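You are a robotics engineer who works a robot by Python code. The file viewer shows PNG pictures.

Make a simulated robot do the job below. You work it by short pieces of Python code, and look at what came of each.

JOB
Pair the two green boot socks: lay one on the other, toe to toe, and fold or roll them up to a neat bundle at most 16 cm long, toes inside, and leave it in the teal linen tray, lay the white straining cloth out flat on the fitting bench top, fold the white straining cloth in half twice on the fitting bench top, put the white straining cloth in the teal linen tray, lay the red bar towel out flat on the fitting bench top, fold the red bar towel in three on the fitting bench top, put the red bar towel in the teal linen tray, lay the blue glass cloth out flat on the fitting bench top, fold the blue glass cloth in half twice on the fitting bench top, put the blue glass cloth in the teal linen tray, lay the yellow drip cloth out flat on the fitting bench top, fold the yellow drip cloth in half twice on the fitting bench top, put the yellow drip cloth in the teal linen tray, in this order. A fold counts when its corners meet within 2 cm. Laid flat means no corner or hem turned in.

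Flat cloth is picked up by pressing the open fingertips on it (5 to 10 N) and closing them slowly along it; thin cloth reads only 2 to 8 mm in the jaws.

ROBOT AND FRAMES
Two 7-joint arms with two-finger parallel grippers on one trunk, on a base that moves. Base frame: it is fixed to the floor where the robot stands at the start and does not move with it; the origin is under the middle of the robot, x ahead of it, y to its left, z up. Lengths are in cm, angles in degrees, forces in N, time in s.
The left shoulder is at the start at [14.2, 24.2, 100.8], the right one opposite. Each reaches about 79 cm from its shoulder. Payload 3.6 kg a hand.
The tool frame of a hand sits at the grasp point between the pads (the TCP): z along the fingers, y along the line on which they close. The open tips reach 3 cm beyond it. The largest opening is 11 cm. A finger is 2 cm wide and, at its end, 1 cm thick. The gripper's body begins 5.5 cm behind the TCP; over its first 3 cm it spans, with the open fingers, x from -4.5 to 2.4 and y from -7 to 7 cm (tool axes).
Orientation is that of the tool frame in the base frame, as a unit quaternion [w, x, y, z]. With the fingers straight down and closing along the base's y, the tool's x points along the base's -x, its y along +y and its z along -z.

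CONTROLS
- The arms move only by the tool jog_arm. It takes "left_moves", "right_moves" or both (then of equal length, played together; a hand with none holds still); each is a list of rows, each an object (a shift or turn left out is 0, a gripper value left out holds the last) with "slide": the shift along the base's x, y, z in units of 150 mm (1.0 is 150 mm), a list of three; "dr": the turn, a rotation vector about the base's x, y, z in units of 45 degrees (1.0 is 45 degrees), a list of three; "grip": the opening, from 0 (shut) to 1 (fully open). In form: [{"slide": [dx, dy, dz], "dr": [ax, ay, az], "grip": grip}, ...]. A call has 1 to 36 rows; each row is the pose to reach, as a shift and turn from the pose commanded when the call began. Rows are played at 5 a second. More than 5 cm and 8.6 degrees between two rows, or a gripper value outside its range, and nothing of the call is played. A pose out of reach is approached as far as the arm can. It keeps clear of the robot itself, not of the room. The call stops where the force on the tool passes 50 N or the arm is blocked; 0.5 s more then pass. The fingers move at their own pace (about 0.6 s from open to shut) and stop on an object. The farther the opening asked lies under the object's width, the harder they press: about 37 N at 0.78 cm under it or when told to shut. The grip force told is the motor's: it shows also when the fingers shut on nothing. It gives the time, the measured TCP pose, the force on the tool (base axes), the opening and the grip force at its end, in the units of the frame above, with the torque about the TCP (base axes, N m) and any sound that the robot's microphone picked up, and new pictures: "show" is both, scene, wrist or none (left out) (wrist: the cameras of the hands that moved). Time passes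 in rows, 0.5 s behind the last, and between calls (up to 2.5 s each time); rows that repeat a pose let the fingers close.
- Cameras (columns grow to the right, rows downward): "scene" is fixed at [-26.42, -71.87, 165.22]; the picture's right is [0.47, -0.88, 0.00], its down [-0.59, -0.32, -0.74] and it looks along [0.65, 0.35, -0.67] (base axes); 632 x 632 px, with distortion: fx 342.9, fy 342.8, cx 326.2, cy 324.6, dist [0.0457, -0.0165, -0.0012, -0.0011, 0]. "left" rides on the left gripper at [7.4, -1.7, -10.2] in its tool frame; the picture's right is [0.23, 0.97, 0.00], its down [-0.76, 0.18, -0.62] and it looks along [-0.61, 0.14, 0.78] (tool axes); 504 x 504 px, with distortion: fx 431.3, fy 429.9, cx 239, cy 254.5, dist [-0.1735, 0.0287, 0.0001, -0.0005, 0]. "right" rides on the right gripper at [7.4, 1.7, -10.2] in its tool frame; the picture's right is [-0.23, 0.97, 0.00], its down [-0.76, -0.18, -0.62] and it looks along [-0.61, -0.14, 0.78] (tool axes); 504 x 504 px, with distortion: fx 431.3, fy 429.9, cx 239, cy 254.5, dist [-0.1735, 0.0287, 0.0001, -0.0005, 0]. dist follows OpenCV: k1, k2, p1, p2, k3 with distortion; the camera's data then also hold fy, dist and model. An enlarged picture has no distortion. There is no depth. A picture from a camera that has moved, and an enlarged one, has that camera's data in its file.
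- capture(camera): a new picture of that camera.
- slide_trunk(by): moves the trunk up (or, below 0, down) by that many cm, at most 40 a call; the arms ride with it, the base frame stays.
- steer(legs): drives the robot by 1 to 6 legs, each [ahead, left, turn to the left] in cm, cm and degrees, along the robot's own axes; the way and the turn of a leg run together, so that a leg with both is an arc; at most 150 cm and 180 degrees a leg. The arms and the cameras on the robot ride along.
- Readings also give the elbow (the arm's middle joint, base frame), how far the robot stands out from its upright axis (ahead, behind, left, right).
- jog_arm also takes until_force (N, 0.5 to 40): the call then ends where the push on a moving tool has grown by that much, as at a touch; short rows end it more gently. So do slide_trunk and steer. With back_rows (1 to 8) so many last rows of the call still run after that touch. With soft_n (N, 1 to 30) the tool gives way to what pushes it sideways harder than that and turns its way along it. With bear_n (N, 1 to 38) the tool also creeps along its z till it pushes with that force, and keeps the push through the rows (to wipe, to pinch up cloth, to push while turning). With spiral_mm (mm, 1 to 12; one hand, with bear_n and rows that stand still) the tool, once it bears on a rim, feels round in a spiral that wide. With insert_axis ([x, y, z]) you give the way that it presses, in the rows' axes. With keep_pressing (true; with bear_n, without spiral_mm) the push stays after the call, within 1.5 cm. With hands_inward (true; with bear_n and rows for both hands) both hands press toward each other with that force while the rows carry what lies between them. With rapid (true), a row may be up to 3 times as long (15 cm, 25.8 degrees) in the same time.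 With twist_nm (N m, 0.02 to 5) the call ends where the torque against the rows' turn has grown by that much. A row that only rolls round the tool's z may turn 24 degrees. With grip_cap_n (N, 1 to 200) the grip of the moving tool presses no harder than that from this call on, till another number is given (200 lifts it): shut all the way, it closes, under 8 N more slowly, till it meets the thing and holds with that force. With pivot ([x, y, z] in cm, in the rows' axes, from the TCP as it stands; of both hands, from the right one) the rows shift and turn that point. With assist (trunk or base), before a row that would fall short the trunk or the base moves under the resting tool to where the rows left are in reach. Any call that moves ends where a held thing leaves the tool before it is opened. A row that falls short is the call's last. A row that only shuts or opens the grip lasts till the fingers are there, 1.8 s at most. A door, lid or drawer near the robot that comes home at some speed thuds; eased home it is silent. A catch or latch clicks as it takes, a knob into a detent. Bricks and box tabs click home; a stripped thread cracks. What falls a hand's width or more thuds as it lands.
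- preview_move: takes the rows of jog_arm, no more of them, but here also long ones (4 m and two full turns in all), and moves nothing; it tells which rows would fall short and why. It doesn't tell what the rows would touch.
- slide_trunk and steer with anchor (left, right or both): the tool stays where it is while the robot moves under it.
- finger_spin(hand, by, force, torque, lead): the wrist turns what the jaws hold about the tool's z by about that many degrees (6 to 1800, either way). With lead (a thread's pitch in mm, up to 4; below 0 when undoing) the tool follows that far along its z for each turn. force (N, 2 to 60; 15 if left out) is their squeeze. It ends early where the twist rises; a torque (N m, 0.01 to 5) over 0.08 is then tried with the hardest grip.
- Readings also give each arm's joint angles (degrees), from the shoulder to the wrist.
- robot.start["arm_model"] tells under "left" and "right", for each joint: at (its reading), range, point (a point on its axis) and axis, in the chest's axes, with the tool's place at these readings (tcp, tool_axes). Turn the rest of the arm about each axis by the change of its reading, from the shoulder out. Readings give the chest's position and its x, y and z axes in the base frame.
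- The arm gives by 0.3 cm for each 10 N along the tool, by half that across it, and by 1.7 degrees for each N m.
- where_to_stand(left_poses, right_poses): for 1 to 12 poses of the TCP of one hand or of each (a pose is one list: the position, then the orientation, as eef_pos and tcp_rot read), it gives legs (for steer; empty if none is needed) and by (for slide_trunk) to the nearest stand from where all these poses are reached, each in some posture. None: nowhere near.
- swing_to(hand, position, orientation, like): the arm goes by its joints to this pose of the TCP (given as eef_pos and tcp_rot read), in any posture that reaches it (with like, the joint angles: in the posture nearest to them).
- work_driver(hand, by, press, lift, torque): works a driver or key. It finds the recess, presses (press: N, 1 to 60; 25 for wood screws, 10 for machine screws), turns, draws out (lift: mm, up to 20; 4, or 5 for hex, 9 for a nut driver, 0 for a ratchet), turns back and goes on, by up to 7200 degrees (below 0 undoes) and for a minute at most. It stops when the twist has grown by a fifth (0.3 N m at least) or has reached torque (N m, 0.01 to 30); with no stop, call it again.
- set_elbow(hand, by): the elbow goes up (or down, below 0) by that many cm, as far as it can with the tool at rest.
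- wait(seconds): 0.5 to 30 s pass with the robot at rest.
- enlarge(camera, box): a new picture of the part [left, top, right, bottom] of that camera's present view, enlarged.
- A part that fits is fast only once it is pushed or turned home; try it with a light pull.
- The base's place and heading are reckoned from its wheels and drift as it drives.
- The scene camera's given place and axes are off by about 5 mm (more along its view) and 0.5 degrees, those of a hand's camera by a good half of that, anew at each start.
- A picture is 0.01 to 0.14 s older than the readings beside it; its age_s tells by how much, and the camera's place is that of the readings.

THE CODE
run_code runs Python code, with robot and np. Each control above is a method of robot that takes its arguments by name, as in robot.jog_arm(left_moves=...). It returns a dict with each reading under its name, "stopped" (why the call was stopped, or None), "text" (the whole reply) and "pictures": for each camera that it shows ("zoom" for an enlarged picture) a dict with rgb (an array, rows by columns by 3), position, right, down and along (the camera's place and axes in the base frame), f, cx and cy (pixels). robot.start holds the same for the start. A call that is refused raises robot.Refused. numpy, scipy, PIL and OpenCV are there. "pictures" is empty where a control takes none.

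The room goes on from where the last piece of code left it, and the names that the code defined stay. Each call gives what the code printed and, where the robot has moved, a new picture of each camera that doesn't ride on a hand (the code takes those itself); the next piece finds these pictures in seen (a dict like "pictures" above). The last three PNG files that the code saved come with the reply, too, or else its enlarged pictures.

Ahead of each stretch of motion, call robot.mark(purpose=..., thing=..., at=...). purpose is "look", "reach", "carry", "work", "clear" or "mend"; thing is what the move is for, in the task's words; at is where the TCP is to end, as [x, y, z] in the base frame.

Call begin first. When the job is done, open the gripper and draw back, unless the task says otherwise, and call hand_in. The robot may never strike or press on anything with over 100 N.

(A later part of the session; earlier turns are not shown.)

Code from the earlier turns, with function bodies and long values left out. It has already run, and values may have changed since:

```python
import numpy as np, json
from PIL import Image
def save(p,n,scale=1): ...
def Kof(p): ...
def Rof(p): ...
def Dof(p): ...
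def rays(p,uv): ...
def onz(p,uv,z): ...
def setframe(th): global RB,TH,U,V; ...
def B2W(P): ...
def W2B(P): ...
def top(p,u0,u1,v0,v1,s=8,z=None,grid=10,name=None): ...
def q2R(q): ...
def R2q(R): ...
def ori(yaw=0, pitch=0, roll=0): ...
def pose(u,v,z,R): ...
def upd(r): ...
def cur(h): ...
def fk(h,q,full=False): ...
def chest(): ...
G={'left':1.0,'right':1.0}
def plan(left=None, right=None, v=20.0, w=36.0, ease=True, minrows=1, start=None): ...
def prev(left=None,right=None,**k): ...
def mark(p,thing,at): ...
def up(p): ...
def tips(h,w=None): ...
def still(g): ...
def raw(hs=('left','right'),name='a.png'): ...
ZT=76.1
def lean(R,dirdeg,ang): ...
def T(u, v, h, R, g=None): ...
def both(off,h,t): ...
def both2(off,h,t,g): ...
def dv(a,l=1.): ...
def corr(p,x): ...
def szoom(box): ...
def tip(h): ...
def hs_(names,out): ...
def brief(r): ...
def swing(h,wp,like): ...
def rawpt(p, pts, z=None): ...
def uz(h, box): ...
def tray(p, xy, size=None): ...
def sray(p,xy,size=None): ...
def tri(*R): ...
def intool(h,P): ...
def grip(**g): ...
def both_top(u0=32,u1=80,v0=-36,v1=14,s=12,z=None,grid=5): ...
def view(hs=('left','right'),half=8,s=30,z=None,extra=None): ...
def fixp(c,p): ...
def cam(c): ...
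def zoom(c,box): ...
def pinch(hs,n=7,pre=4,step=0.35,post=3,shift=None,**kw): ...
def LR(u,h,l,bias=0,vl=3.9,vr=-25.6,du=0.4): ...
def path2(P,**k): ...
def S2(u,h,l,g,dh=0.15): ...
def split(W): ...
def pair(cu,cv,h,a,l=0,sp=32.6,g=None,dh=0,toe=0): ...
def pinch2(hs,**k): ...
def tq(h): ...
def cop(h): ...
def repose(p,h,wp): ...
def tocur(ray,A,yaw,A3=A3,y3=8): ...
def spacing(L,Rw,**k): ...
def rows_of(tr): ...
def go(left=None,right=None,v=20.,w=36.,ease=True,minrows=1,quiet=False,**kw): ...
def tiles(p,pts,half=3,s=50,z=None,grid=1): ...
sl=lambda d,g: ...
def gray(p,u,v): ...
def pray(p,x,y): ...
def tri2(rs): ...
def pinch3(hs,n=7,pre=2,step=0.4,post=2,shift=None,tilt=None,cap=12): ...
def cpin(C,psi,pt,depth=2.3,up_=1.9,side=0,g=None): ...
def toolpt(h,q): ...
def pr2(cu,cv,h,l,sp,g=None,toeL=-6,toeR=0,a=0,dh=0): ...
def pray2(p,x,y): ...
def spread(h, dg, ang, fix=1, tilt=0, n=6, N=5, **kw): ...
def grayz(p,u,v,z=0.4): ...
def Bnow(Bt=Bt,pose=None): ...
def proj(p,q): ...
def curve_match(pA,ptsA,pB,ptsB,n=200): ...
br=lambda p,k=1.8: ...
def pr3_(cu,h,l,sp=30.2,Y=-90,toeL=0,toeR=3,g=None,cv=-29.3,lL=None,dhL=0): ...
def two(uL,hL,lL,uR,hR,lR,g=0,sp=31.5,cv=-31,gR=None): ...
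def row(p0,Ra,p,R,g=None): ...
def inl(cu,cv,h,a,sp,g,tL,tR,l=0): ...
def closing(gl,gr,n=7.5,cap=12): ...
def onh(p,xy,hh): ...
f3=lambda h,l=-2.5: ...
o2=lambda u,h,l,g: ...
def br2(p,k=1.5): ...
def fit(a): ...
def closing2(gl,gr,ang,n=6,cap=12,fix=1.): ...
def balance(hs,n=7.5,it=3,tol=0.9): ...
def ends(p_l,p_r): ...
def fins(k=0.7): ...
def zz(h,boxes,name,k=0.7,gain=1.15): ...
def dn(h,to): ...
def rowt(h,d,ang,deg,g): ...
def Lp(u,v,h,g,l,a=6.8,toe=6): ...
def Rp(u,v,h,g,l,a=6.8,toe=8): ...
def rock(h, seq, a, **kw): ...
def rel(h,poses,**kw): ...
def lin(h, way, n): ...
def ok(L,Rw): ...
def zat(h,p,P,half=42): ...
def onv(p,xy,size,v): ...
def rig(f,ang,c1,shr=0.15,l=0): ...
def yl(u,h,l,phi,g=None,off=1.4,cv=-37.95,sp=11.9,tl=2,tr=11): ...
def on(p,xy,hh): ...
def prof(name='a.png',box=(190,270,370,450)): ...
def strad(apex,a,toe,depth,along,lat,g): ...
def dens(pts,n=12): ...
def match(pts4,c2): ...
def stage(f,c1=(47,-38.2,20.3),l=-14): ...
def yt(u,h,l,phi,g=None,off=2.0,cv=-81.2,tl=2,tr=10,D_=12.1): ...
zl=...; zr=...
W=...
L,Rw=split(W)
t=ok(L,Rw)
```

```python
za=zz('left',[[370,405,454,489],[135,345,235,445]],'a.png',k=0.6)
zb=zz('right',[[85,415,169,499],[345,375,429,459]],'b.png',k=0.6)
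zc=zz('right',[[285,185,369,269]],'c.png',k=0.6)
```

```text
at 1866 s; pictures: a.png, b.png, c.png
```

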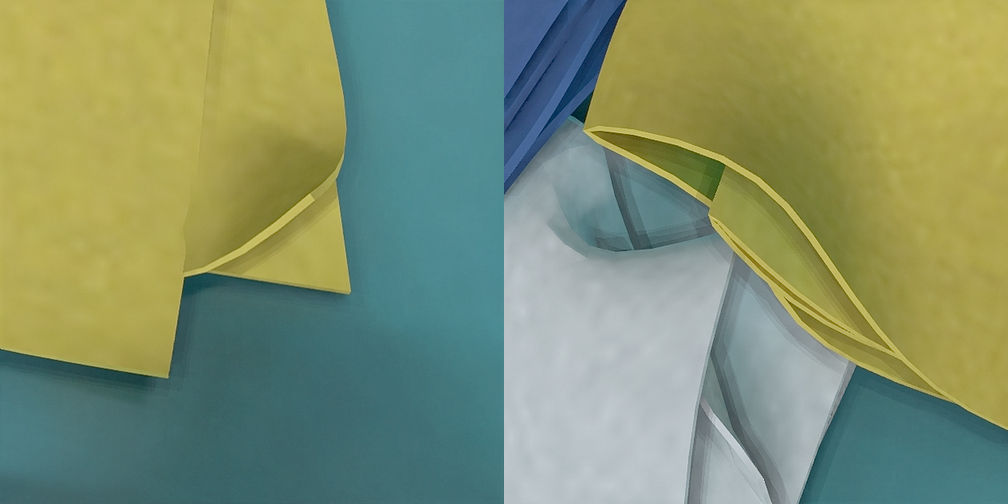

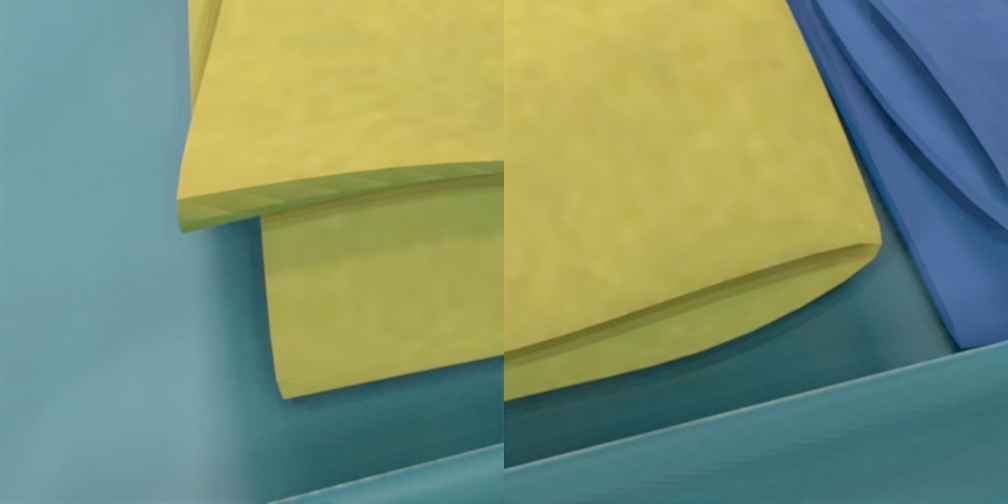

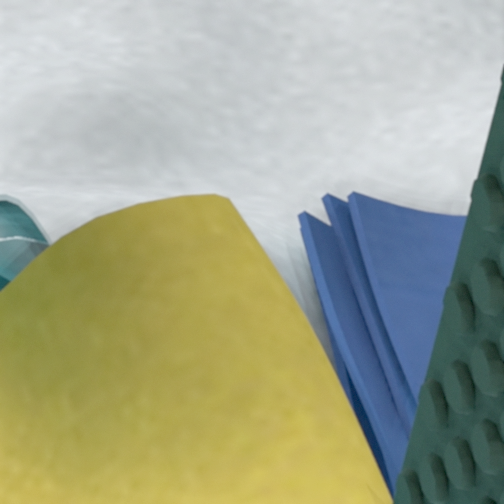

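```python
c4=on(za[0],(169,376),0.55);c2=on(za[0],(349,292),0.5);c3=on(za[0],(343,152),1.4);c3b=on(za[0],(313,197),1.4)
print('F4',c4,'F2',c2,'F3',c3,c3b,np.linalg.norm(c4-c2).round(2),np.linalg.norm(c4-c3).round(2))
rt=on(zb[0],(180,215),0.9);rb=on(zb[0],(282,396),0.45);print(rt,rb,np.linalg.norm(rt-rb).round(2))
print('outer apex',tri(tray(za[1],(586-504,129)),tray(zc[0],(229,197))))
print('inner',on(za[1],(711-504,210),2.0))
zs=zz('left',[[330,430,480,504]],'a.png',k=0.55) if False else None
zz('left',[[290,354,440,504]],'a.png',k=0.55);zz('right',[[30,130,260,360]],'b.png',k=0.55);
```

```text
F4 [ 41.6  -73.04   0.55] F2 [ 39.9 -74.2   0.5] F3 [ 40.14 -75.15   1.4 ] [ 40.44 -74.65   1.4 ] 2.06 2.7
[ 39.97 -86.82   0.9 ] [ 40.86 -88.49   0.45] 1.95
outer apex (array([ 54.62, -74.39,   3.36]), [0.13, 0.13])
inner [ 53.33 -74.39   2.  ]
at 1866 s; pictures: a.png, b.png
```

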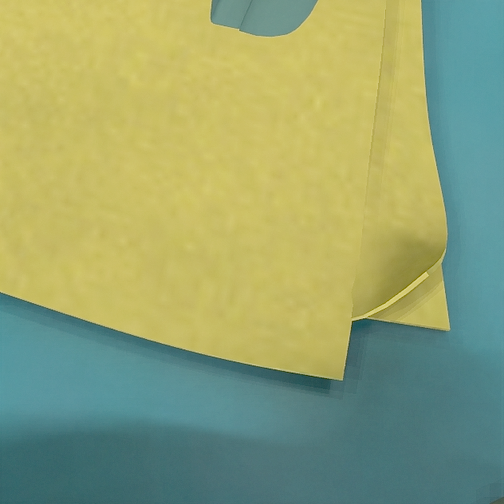

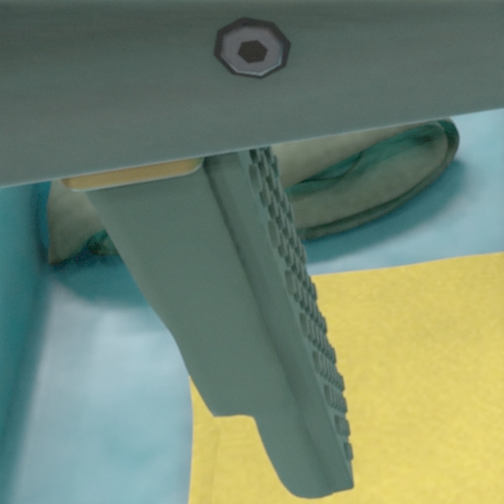

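```python
L=[Lp(45.5,-73.2,6,2.5,0,a=0,toe=-2),Lp(43.8,-72.6,2.3,0.05,0,a=0,toe=-7)]
Rw=[Rp(46.5,-88.5,10.5,6,1,a=0,toe=12),Rp(44.5,-90,11,7,0,a=0,toe=15)]
t=ok(L,Rw);print(t[:300])
if 'every' in t:
    mark('mend','yellow drip cloth',L[-1][0])
    r=go(L,Rw,v=7,w=22)
    ps=both_top(34,58,-92,-68,s=22,grid=2,z=ZT+0.55)
    print([(W2B(t)-[0,0,ZT]).round(2) for t in tips('left')])
```

```text
every row is in reach
l tip=[ 43.84 -72.66   2.34] F=[0.4 0.9 0.2] w=0.02 gf=28 q=[101, -2, -122, 112, 103, -80, 46] elb=[ 48. -52. 116.]
r tip=[ 44.51 -90.09  11.17] F=[-0.4 -0.1 -0.4] w=7.04 gf=0 q=[91, 64, -100, 144, 96, -80, 16] elb=[  35. -124.  114.]
t=1868.0 stopped=None chest=[ 19.2 -73.4 117. ] []
[array([ 43.83, -73.65,   2.22]), array([ 43.84, -71.66,   2.47]), array([ 43.85, -73.65,   2.22]), array([ 43.86, -71.66,   2.47])]
at 1868 s; pictures: scene, t2.png, a.png, b.png
```

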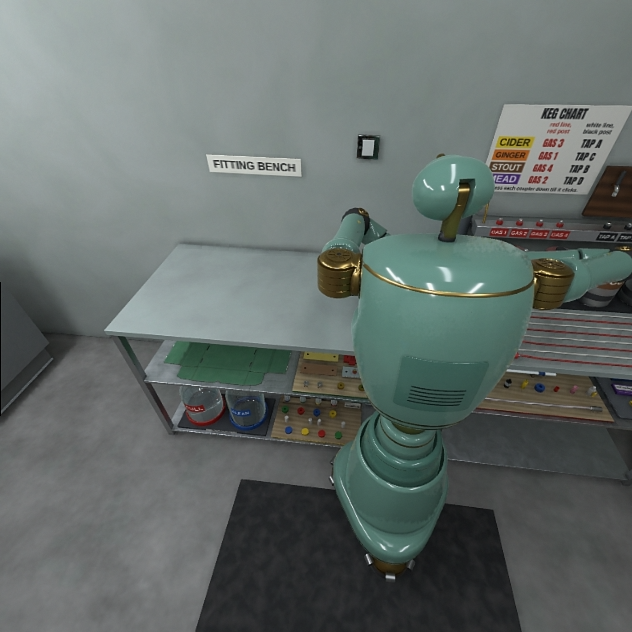

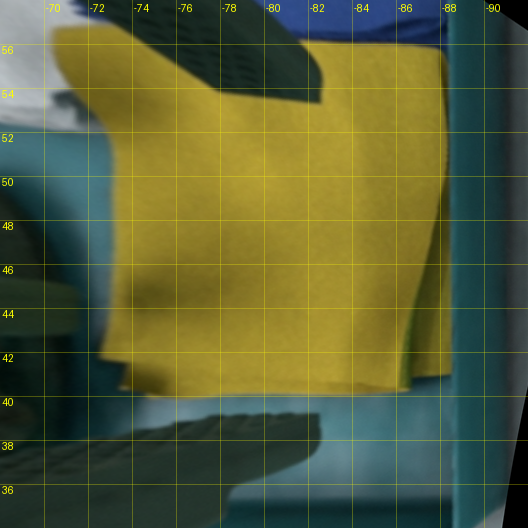

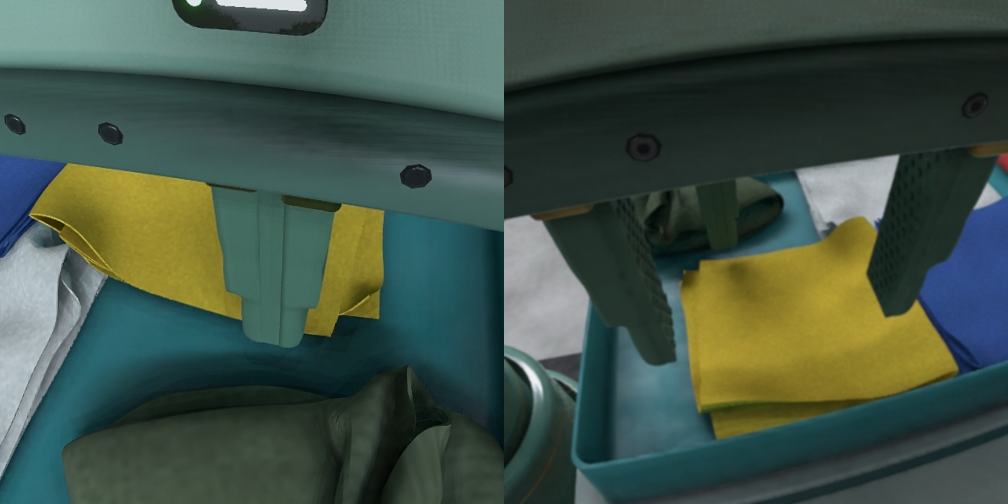

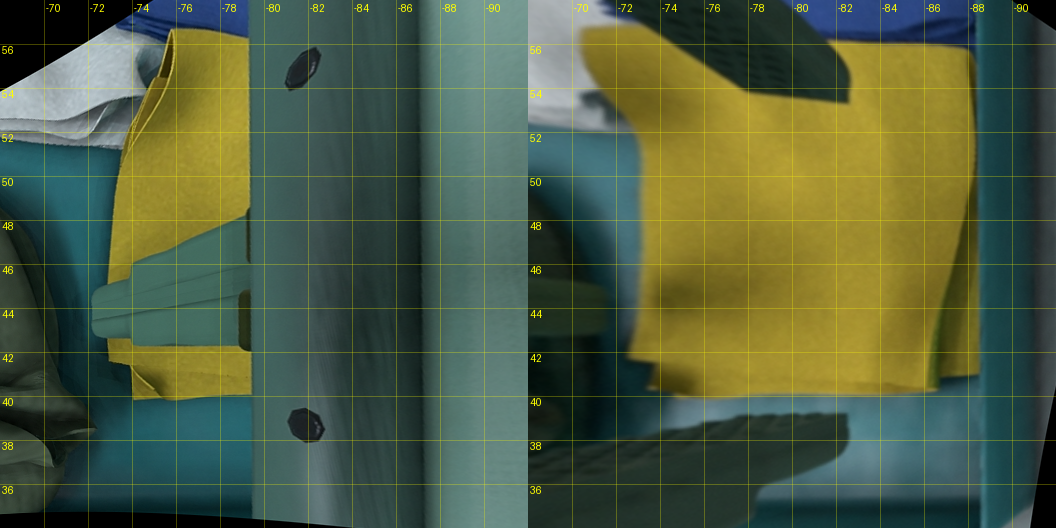

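```python
zb2=zz('right',[[165,370,249,454],[160,225,244,309]],'a.png',k=0.55,gain=1.3)
zl2=zz('left',[[305,265,389,349],[20,195,130,305]],'b.png',k=0.6)
```

```text
at 1868 s; pictures: a.png, b.png
```

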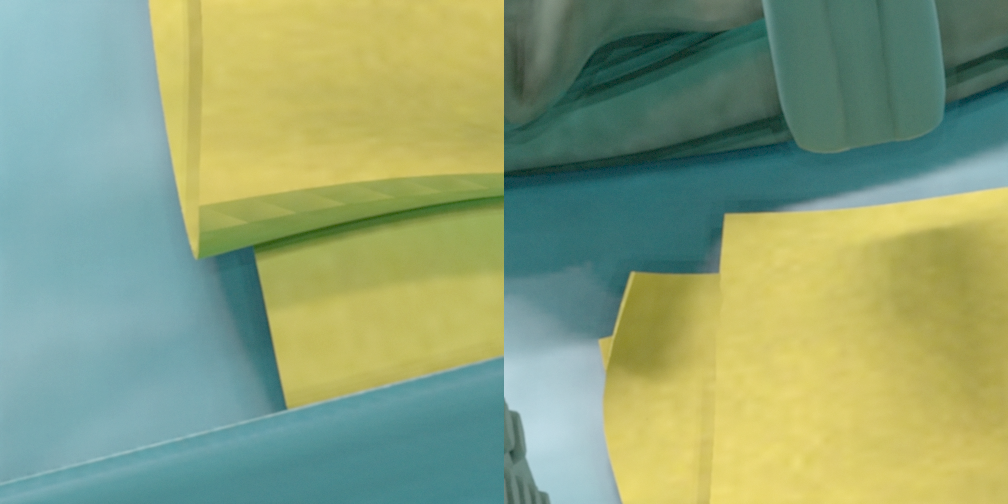

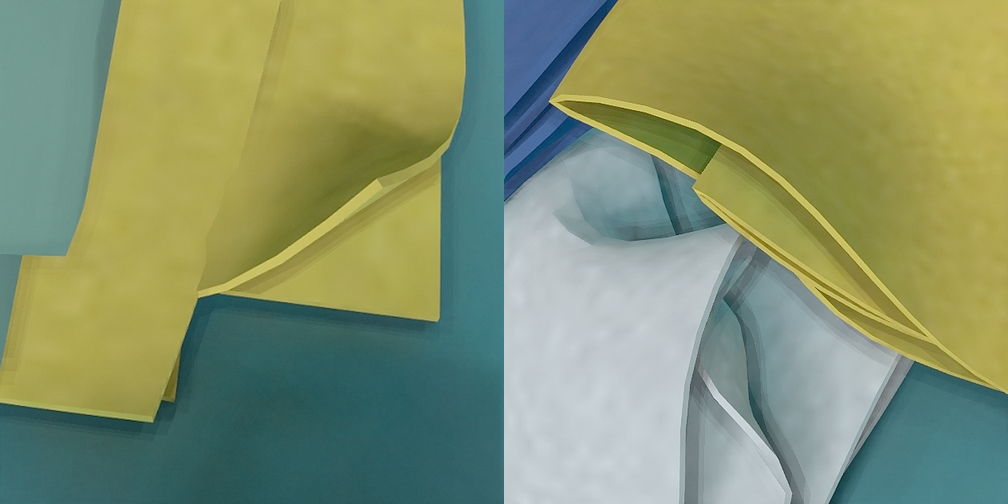

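```python
print('top right end',tri(tray(zb[0],(182,232)),tray(zb2[0],(198,258))),tri(tray(zb[0],(178,200)),tray(zb2[0],(200,205))))
print('F4',tri(tray(zl2[0],(154,418)),tray(zb2[1],(725-504,214))),tri(tray(zl2[0],(154,418)),tray(za[0],(169,376))))
print('F3',tri(tray(zl2[0],(380,182)),tray(zb2[1],(633-504,272))),tri(tray(zl2[0],(380,182)),tray(za[0],(313,197))))
print('F2',tri(tray(zl2[0],(439,320)),tray(zb2[1],(599-504,340))),tri(tray(zl2[0],(439,320)),tray(za[0],(349,292))))
print('F1',on(zl2[0],(175,401),0.35),'F3 edge',on(zl2[0],(200,295),0.6))
print('outer',tri(tray(zl2[1],(552-504,100)),tray(za[1],(586-504,129))),'inner',tri(tray(zl2[1],(694-504,188)),tray(za[1],(711-504,210))))
```

```text
top right end (array([ 40.34, -87.47,   1.87]), [0.1, 0.1]) (array([ 40.52, -87.58,   2.82]), [0.08, 0.08])
F4 (array([ 41.66, -72.9 ,   0.82]), [0.05, 0.05]) (array([ 41.59, -73.05,   0.47]), [0.02, 0.02])
F3 (array([ 40.45, -74.56,   1.43]), [0.01, 0.01]) (array([ 40.39, -74.72,   1.17]), [0.02, 0.02])
F2 (array([ 39.8 , -74.26,   0.18]), [0.02, 0.02]) (array([ 39.71, -74.45,  -0.18]), [0.03, 0.03])
F1 [ 41.46 -73.23   0.35] F3 edge [ 41.42 -73.9    0.6 ]
outer (array([ 54.81, -74.68,   2.62]), [0.02, 0.02]) inner (array([ 53.28, -74.29,   2.13]), [0.04, 0.04])
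at 1868 s; pictures: none, as the robot has not moved
```

```python
def corners(far,near,h,toe=-5,l=1.5):
    far=np.array(far,float);near=np.array(near,float);d=far-near;w=np.linalg.norm(d);a=np.degrees(np.arctan2(d[1],d[0]))
    c=(far+near)/2+dv(a+90,1.0)
    return Lp(c[0],c[1],h,w,l,a=a,toe=toe)
FAR=(44.5,-73.75);NEAR=(39.5,-76.6)
L=[Lp(42.8,-73.6,3.2,3.0,0,a=15,toe=-6),corners(FAR,NEAR,1.7)]
t=ok(L,None);print(t[:300])
if 'every' in t:
    mark('mend','yellow drip cloth',L[-1][0])
    r=go(L,None,v=5,w=22)
    ps=view(('left',),half=6,s=42,z=ZT+0.45)
    print([(W2B(t)-[0,0,ZT]).round(2) for t in tips('left')])
```

```text
every row is in reach
l tip=[ 41.41 -74.3    1.78] F=[-0.5  0.4 -0.5] w=5.81 gf=0 q=[102, -5, -123, 112, 101, -74, 78] elb=[ 48. -54. 117.]
r tip=[ 44.52 -90.08  11.18] F=[-0.3 -1.3 -0.9] w=7.04 gf=0 q=[91, 64, -100, 144, 96, -80, 16] elb=[  35. -124.  114.]
t=1870.5 stopped=None chest=[ 19.2 -73.4 117. ] []
[array([ 39.39, -76.61,   1.62]), array([ 38.39, -74.88,   1.8 ]), array([ 44.42, -73.72,   1.76]), array([ 43.43, -71.99,   1.94])]
at 1870 s; pictures: scene, t.png, a.png, b.png
```

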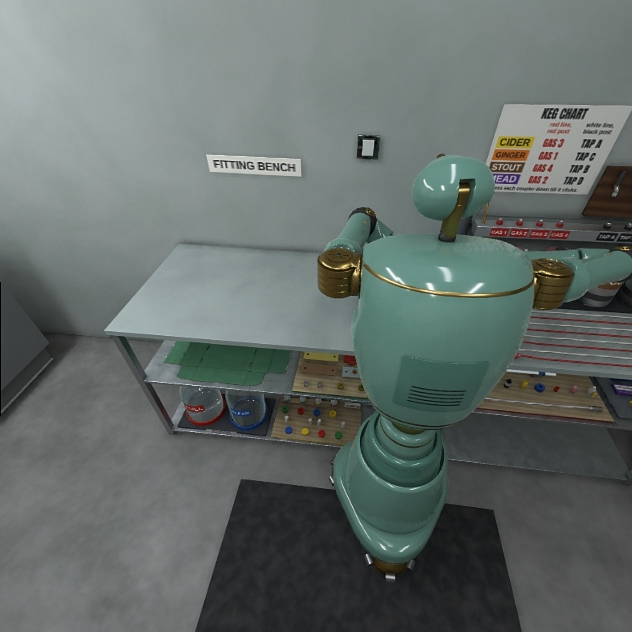

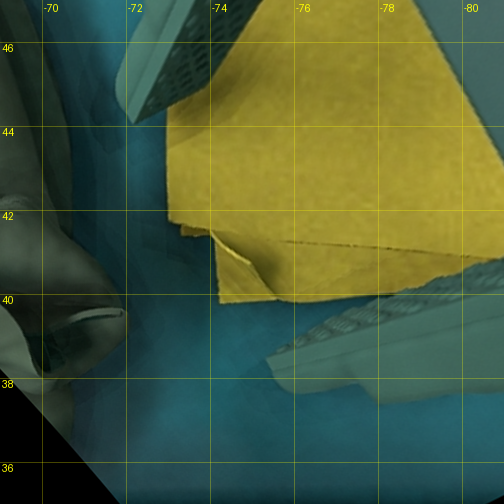

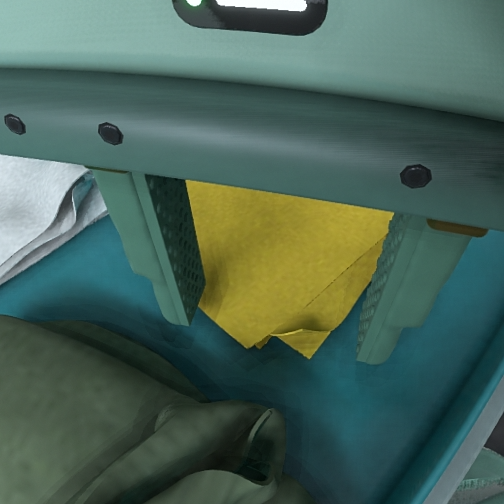

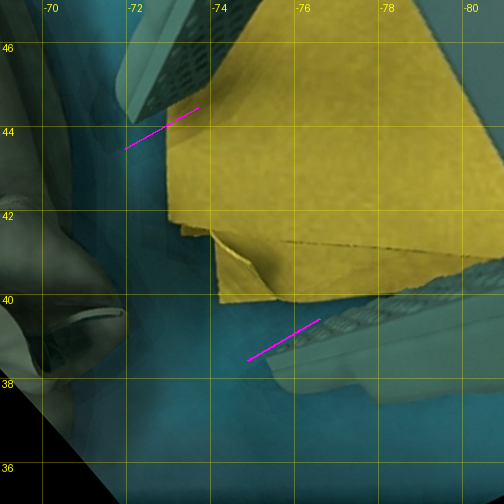

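```python
g=G['left']
rows=[sl([0.05,-0.06,-0.45],g),sl([0.1,-0.12,-0.9],g)]+[sl([0.1,-0.12,-0.9],g)]*6
r=upd(robot.jog_arm(left_moves=rows,bear_n=3.5));brief(r);print(cop('left'))
ps=view(('left',),half=6,s=42,z=ZT+0.45)
print([(W2B(t)-[0,0,ZT]).round(2) for t in tips('left')])
zf=zz('left',[[175,225,395,445]],'a.png',k=0.6)
```

```text
l tip=[ 41.38 -74.3    0.53] F=[-1.  -0.6  2.7] w=5.81 gf=0 q=[100, -6, -125, 111, 99, -74, 78] elb=[ 48. -54. 115.]
r tip=[ 44.51 -90.08  11.17] F=[-0.2 -0.6 -0.4] w=7.04 gf=0 q=[91, 63, -100, 144, 96, -80, 16] elb=[  35. -124.  114.]
t=1872.2 stopped=None chest=[ 19.2 -73.4 117. ] ['left_mean force: [0.25, 0.0, 2.16]', 'right_mean force: [0.05, -0.34, -0.06]']
(3.24, 2.7)
[array([ 39.36, -76.6 ,   0.37]), array([ 38.37, -74.88,   0.54]), array([ 44.4 , -73.72,   0.52]), array([ 43.41, -71.99,   0.7 ])]
at 1872 s; pictures: scene, t.png, b.png, a.png
```

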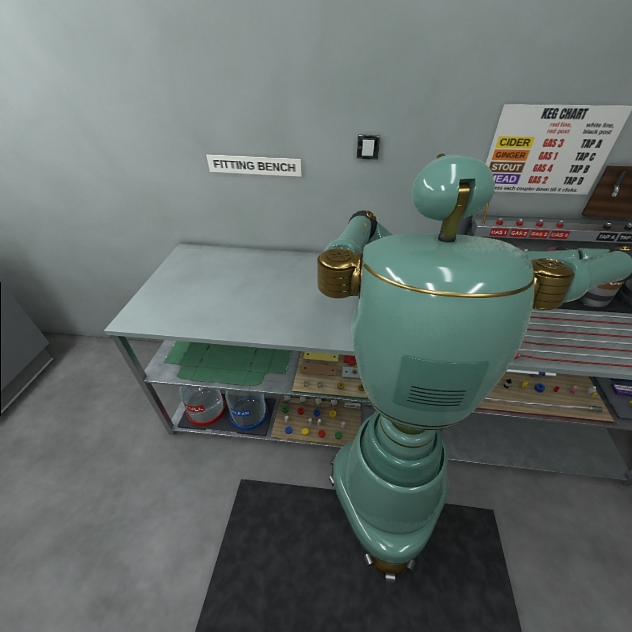

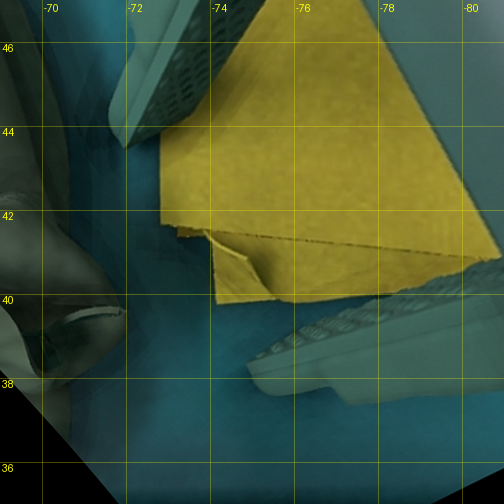

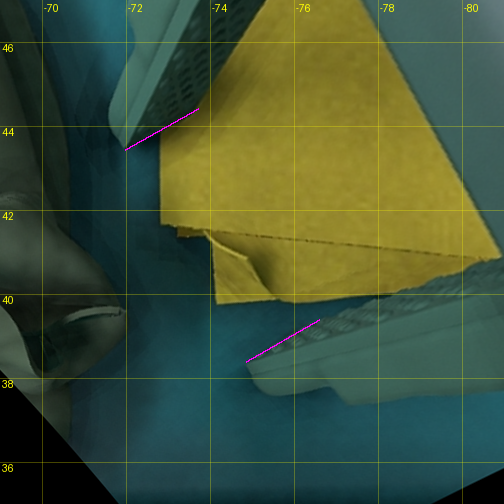

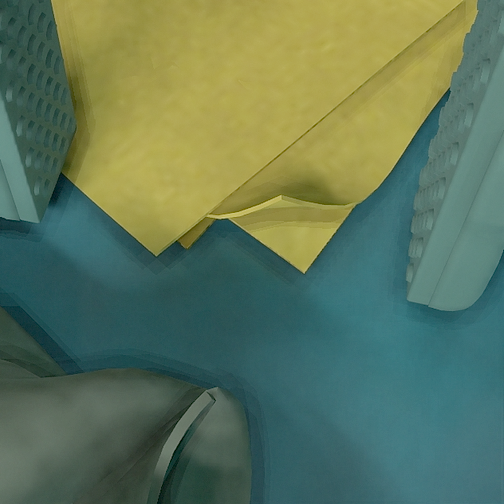

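```python
def push(ws,n=3.5,ang=30):
    w0=G['left']*11
    rows=[sl(list(dv(ang,(w0-w)/2))+[0],w/11) for w in ws]
    r=upd(robot.jog_arm(left_moves=rows,bear_n=n));G['left']=ws[-1]/11;brief(r);print(cop('left'))
    print([(W2B(t)-[0,0,ZT]).round(2) for t in tips('left')])
mark('mend','yellow drip cloth',W2B(cur('left')[0]))
push([5.4,5.4,5.05,5.05,4.7,4.7])
ps=view(('left',),half=6,s=42,z=ZT+0.45)
zf=zz('left',[[175,225,395,445]],'a.png',k=0.6)
pr=cam('right');Image.fromarray(np.clip((up(pr)/255)**0.6*1.2*255,0,255).astype(np.uint8)).save('c.png')
```

```text
l tip=[ 41.89 -74.05   0.53] F=[-0.  -0.1  1.5] w=4.61 gf=0 q=[100, -5, -124, 111, 99, -74, 77] elb=[ 48. -54. 115.]
r tip=[ 44.51 -90.08  11.18] F=[-0.6  0.1  0. ] w=7.04 gf=0 q=[91, 64, -100, 144, 96, -80, 16] elb=[  35. -124.  114.]
t=1873.6 stopped=None chest=[ 19.2 -73.4 117. ] []
(4.04, 1.5)
[array([ 40.38, -76.06,   0.4 ]), array([ 39.39, -74.33,   0.56]), array([ 44.39, -73.77,   0.5 ]), array([ 43.39, -72.04,   0.66])]
at 1874 s; pictures: scene, b.png, a.png, c.png
```

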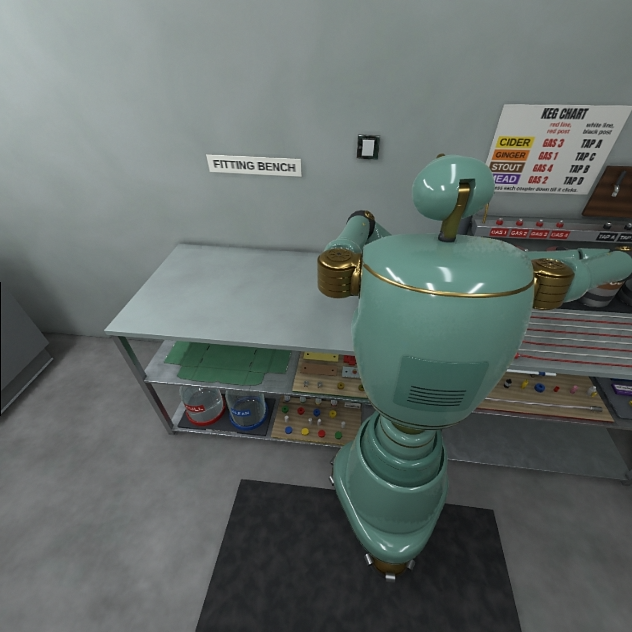

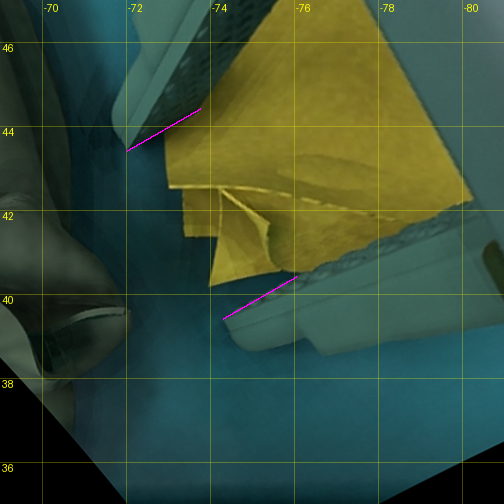

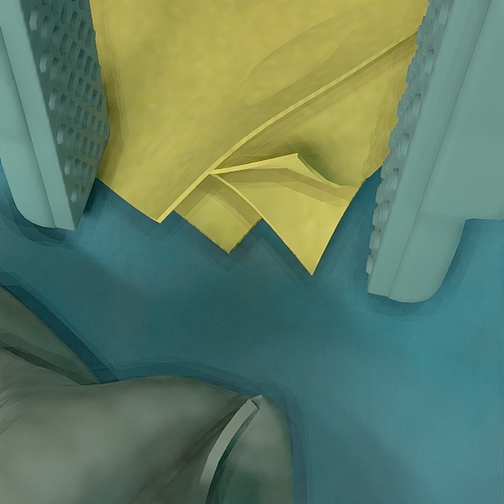

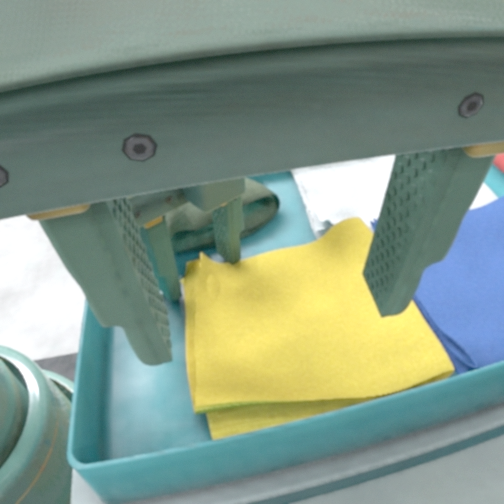

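```python
w=G['left']*11
r=rock('left',[(3,w),(6,w),(9,w),(9,w)],30,bear_n=1.5)
print([(W2B(t)-[0,0,ZT]).round(2) for t in tips('left')])
ps=view(('left',),half=6,s=42,z=ZT+0.45)
zf=zz('left',[[175,225,395,445]],'a.png',k=0.6)
pr=cam('right');Image.fromarray(np.clip((up(pr)/255)**0.6*1.2*255,0,255).astype(np.uint8)).save('c.png')
```

```text
l tip=[ 41.87 -74.02   0.93] F=[-1.7 -1.5  6.8] w=4.70 gf=0 q=[103, -12, -127, 112, 99, -78, 88] elb=[ 47. -57. 117.]
r tip=[ 44.5  -90.08  11.18] F=[0.7 0.1 0.1] w=7.04 gf=0 q=[91, 63, -100, 144, 96, -80, 16] elb=[  35. -124.  114.]
t=1874.8 stopped=None chest=[ 19.2 -73.4 117. ] []
[array([ 40.37, -76.02,   0.42]), array([ 39.35, -74.31,   0.6 ]), array([ 44.39, -73.73,   1.26]), array([ 43.37, -72.02,   1.44])]
at 1875 s; pictures: scene, b.png, a.png, c.png
```

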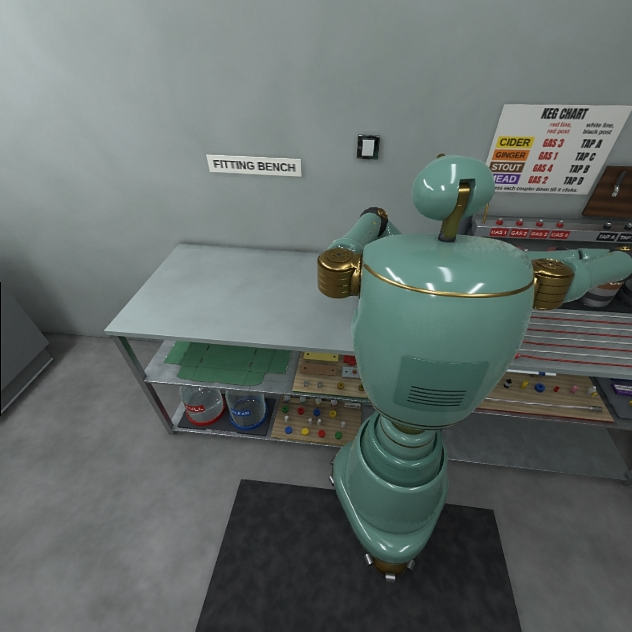

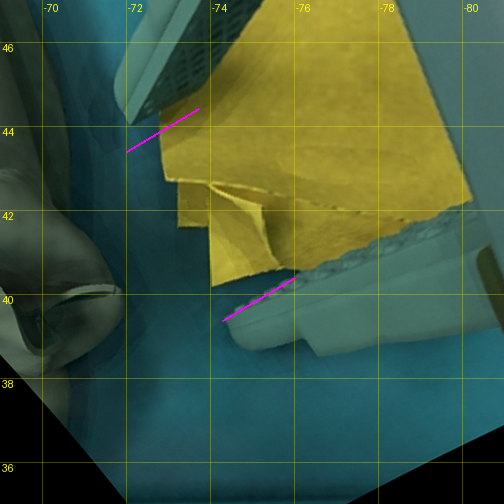

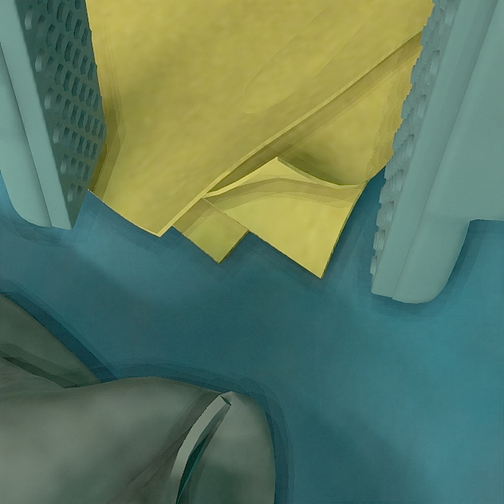

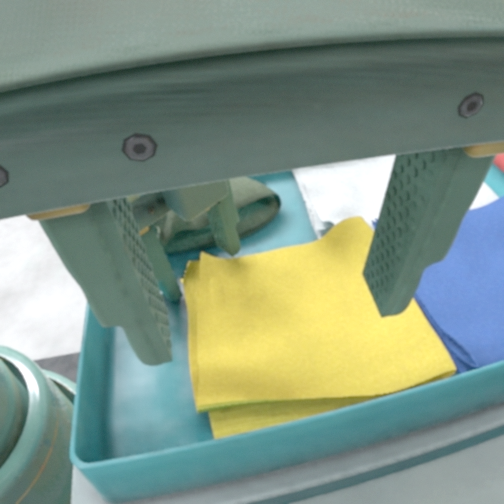

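```python
L=[Lp(41.7,-74.1,2.0,5.2,7,a=30,toe=-5),Lp(42.2,-73.6,3.6,5.2,2,a=20,toe=-5)]
r=go(L,None,v=5,w=22)
ps=view(('left',),half=6,s=42,z=ZT+0.45)
zf=[zat('left',ps['left'],(41,-74,0.7),42)];Image.fromarray(np.clip((up(zf[0])/255)**0.6*1.15*255,0,255).astype(np.uint8)).save('a.png')
zr2=zz('right',[[160,225,244,309]],'c.png',k=0.55,gain=1.3)
```

```text
l tip=[ 42.21 -73.58   3.4 ] F=[-0.5  0.4  0.2] w=5.17 gf=0 q=[104, -4, -122, 114, 102, -76, 70] elb=[ 48. -53. 117.]
r tip=[ 44.53 -90.07  11.18] F=[-0.2  0.3 -0.5] w=7.04 gf=0 q=[91, 64, -100, 144, 96, -80, 16] elb=[  35. -124.  114.]
t=1876.0 stopped=None chest=[ 19.2 -73.4 117. ] []
at 1876 s; pictures: scene, b.png, a.png, c.png
```

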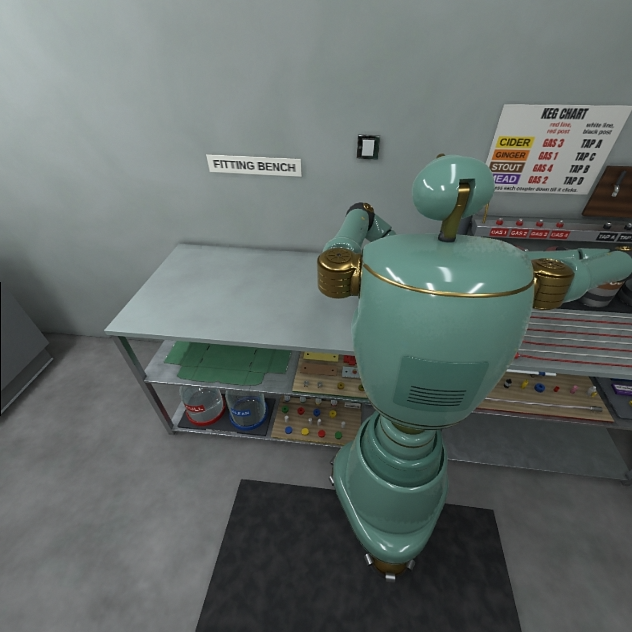

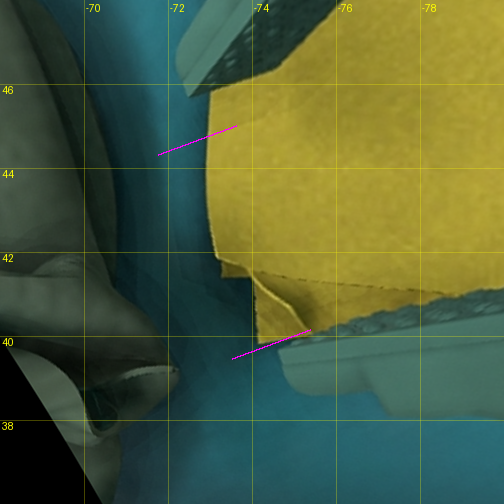

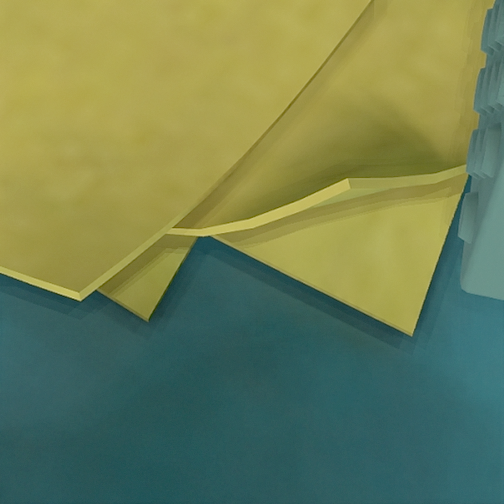

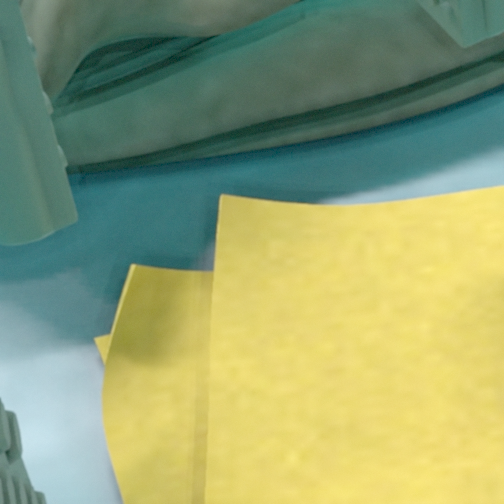

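```python
q4,e4=tri(tray(zf[0],(80,297)),tray(zr2[0],(221,195)));q3,e3=tri(tray(zf[0],(348,183)),tray(zr2[0],(133,265)));q2,e2=tri(tray(zf[0],(413,334)),tray(zr2[0],(95,338)))
q1=on(zf[0],(150,320),0.36);q2b=on(zf[0],(413,334),0.42)
print(q1,q2.round(2),q2b,q3.round(2),q4.round(2),e2,e3,e4)
def pairs(Q):
    for i in range(4):
        for j in range(i):print('F%d-F%d %.2f (flat %.2f)'%(j+1,i+1,np.linalg.norm(Q[i]-Q[j]),np.linalg.norm((Q[i]-Q[j])[:2])),end='; ')
pairs([q1,q2b,q3,q4])
```

```text
[ 41.41 -73.33   0.36] [ 39.84 -74.24   0.22] [ 39.82 -74.18   0.42] [ 40.56 -74.49   1.49] [ 41.76 -72.96   1.2 ] [0.0, 0.0] [0.01, 0.01] [0.03, 0.03]
F1-F2 1.80 (flat 1.80); F1-F3 1.83 (flat 1.43); F2-F3 1.34 (flat 0.80); F1-F4 0.98 (flat 0.51); F2-F4 2.42 (flat 2.29); F3-F4 1.96 (flat 1.94);
at 1876 s; pictures: none, as the robot has not moved
```

```python
L=[Lp(43.0,-72.9,3.3,2.0,1,a=8,toe=-6),Lp(43.4,-72.25,1.9,0.12,0,a=0,toe=-7)]
t=ok(L,None);print(t[:200])
mark('mend','yellow drip cloth',L[-1][0])
r=go(L,None,v=5,w=22)
ps=view(('left',),half=5,s=50,z=ZT+0.7)
print([(W2B(t)-[0,0,ZT]).round(2) for t in tips('left')])
zf=zz('left',[[200,270,380,450]],'a.png',k=0.6)
zr2=zz('right',[[160,205,260,305]],'c.png',k=0.55,gain=1.3)
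```

```text
every row is in reach
l tip=[ 43.32 -72.21   1.87] F=[ 0.2 -0.4  0.5] w=0.01 gf=29 q=[101, -1, -123, 113, 101, -78, 47] elb=[ 48. -52. 116.]
r tip=[ 44.51 -90.08  11.19] F=[-0.1  0.2 -0.1] w=7.04 gf=0 q=[91, 64, -100, 144, 96, -80, 16] elb=[  35. -124.  114.]
t=1877.7 stopped=None chest=[ 19.2 -73.4 117. ] []
[array([ 43.31, -73.2 ,   1.75]), array([ 43.31, -71.22,   1.99]), array([ 43.32, -73.2 ,   1.75]), array([ 43.32, -71.22,   1.99])]
at 1878 s; pictures: scene, b.png, a.png, c.png
```

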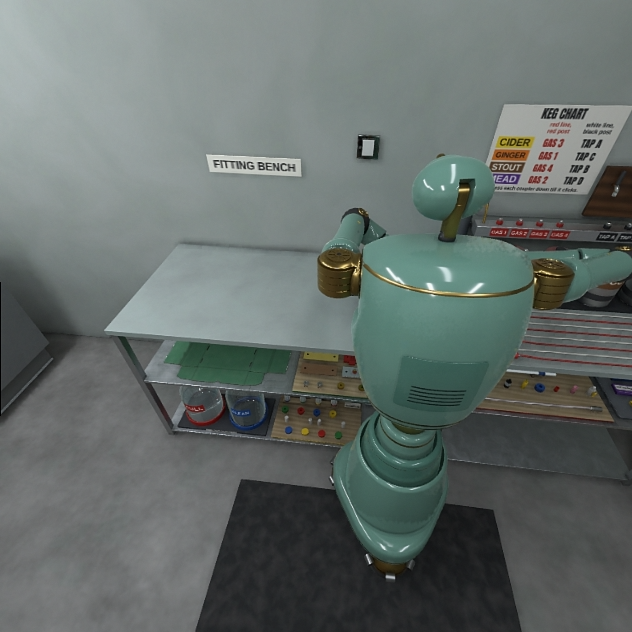

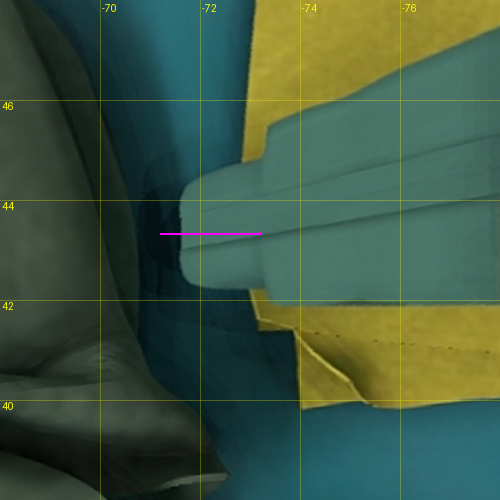

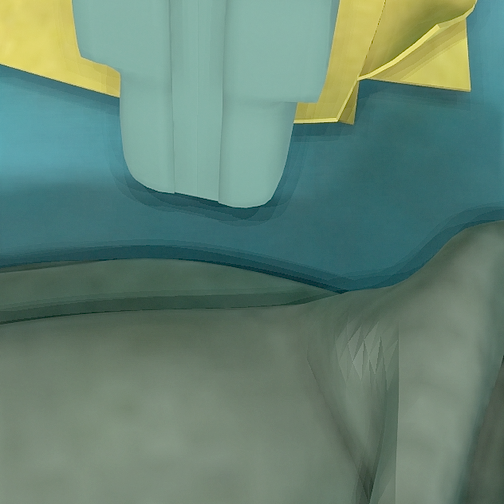

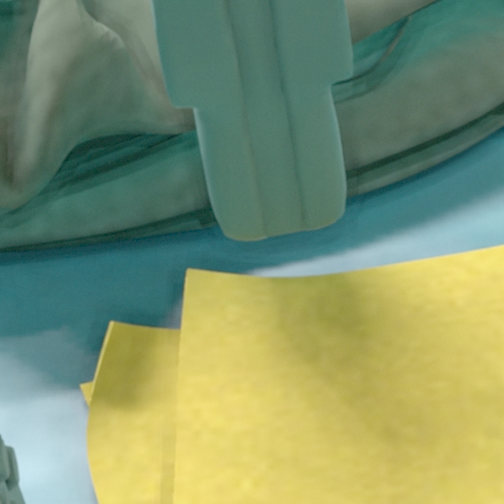

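```python
g=G['left']
rows=[sl([0,0,-0.5],g),sl([0,0,-1.0],g)]+[sl([0,0,-1.1],g)]*6
r=upd(robot.jog_arm(left_moves=rows,bear_n=2.5));brief(r)
zr2=zz('right',[[160,205,260,305]],'b.png',k=0.55,gain=1.3)
if r['left_contact_force'][2]>1.0 or tip('left')[2]<0.7:
    rows=[sl([-1.3*f,-0.15*f,0],g) for f in np.linspace(0,1,8)[1:]]
    r=upd(robot.jog_arm(left_moves=rows,bear_n=2.5));brief(r)
zf=zz('left',[[200,250,400,450]],'a.png',k=0.6)
zr3=zz('right',[[160,205,260,305]],'c.png',k=0.55,gain=1.3)
```

```text
l tip=[ 43.21 -72.14   0.5 ] F=[0.4 0.2 3.2] w=0.01 gf=29 q=[99, -1, -124, 111, 99, -78, 47] elb=[ 48. -52. 115.]
r tip=[ 44.51 -90.08  11.18] F=[ 0.5 -0.  -0.1] w=7.04 gf=0 q=[91, 63, -100, 144, 96, -80, 16] elb=[  35. -124.  114.]
t=1879.4 stopped=None chest=[ 19.2 -73.4 117. ] ['left_mean force: [0.47, -0.13, 3.36]', 'right_mean force: [-0.2, -0.12, -0.12]']
l tip=[ 42.09 -72.25   0.66] F=[1.3 0.6 5.2] w=0.01 gf=29 q=[99, -2, -124, 113, 98, -78, 50] elb=[ 48. -52. 114.]
r tip=[ 44.51 -90.08  11.19] F=[ 0.3  0.2 -0.5] w=7.04 gf=0 q=[91, 64, -100, 144, 96, -80, 16] elb=[  35. -124.  114.]
t=1881.1 stopped=None chest=[ 19.2 -73.4 117. ] []
at 1881 s; pictures: scene, b.png, a.png, c.png
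```

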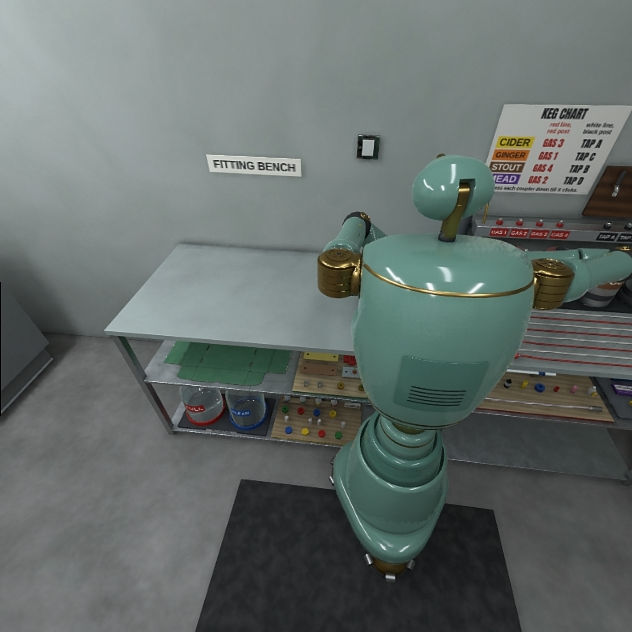

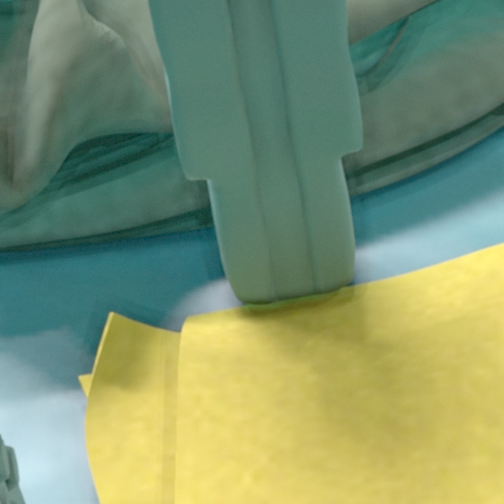

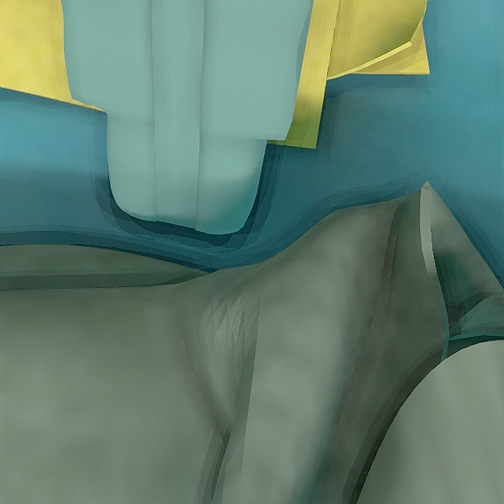

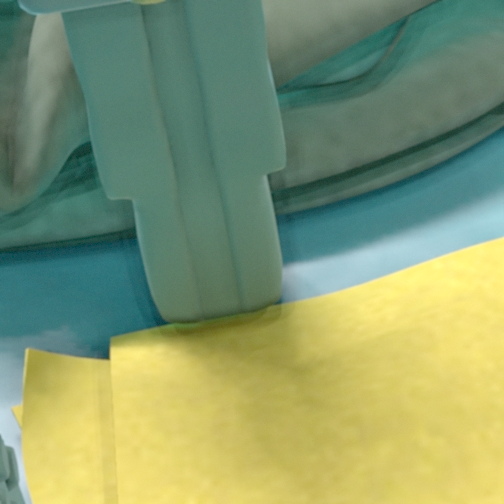

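```python
L=[Lp(42.1,-72.3,1.8,0.12,0,a=0,toe=-7),Lp(42.4,-73.6,3.6,4.5,0,a=5,toe=-5)]
r=go(L,None,v=5,w=22)
ps=view(('left',),half=6,s=42,z=ZT+0.45)
zf=[zat('left',ps['left'],(40,-74.3,0.7),42)];Image.fromarray(np.clip((up(zf[0])/255)**0.6*1.15*255,0,255).astype(np.uint8)).save('a.png')
pr=cam('right');zr2=[zat('right',pr,(40,-74.3,0.7),42)]
Image.fromarray(np.clip((np.hstack([up(zr2[0]),up(pr)])/255)**0.55*1.3*255,0,255).astype(np.uint8)).save('c.png')
```

```text
l tip=[ 42.36 -73.62   3.39] F=[ 0.7  0.2 -0.7] w=4.48 gf=0 q=[103, -3, -121, 114, 102, -78, 54] elb=[ 48. -52. 117.]
r tip=[ 44.52 -90.08  11.18] F=[-0.4  0.1  0.1] w=7.04 gf=0 q=[91, 64, -100, 144, 96, -80, 16] elb=[  35. -124.  114.]
t=1882.7 stopped=None chest=[ 19.2 -73.4 117. ] []
at 1883 s; pictures: scene, b.png, a.png, c.png
```

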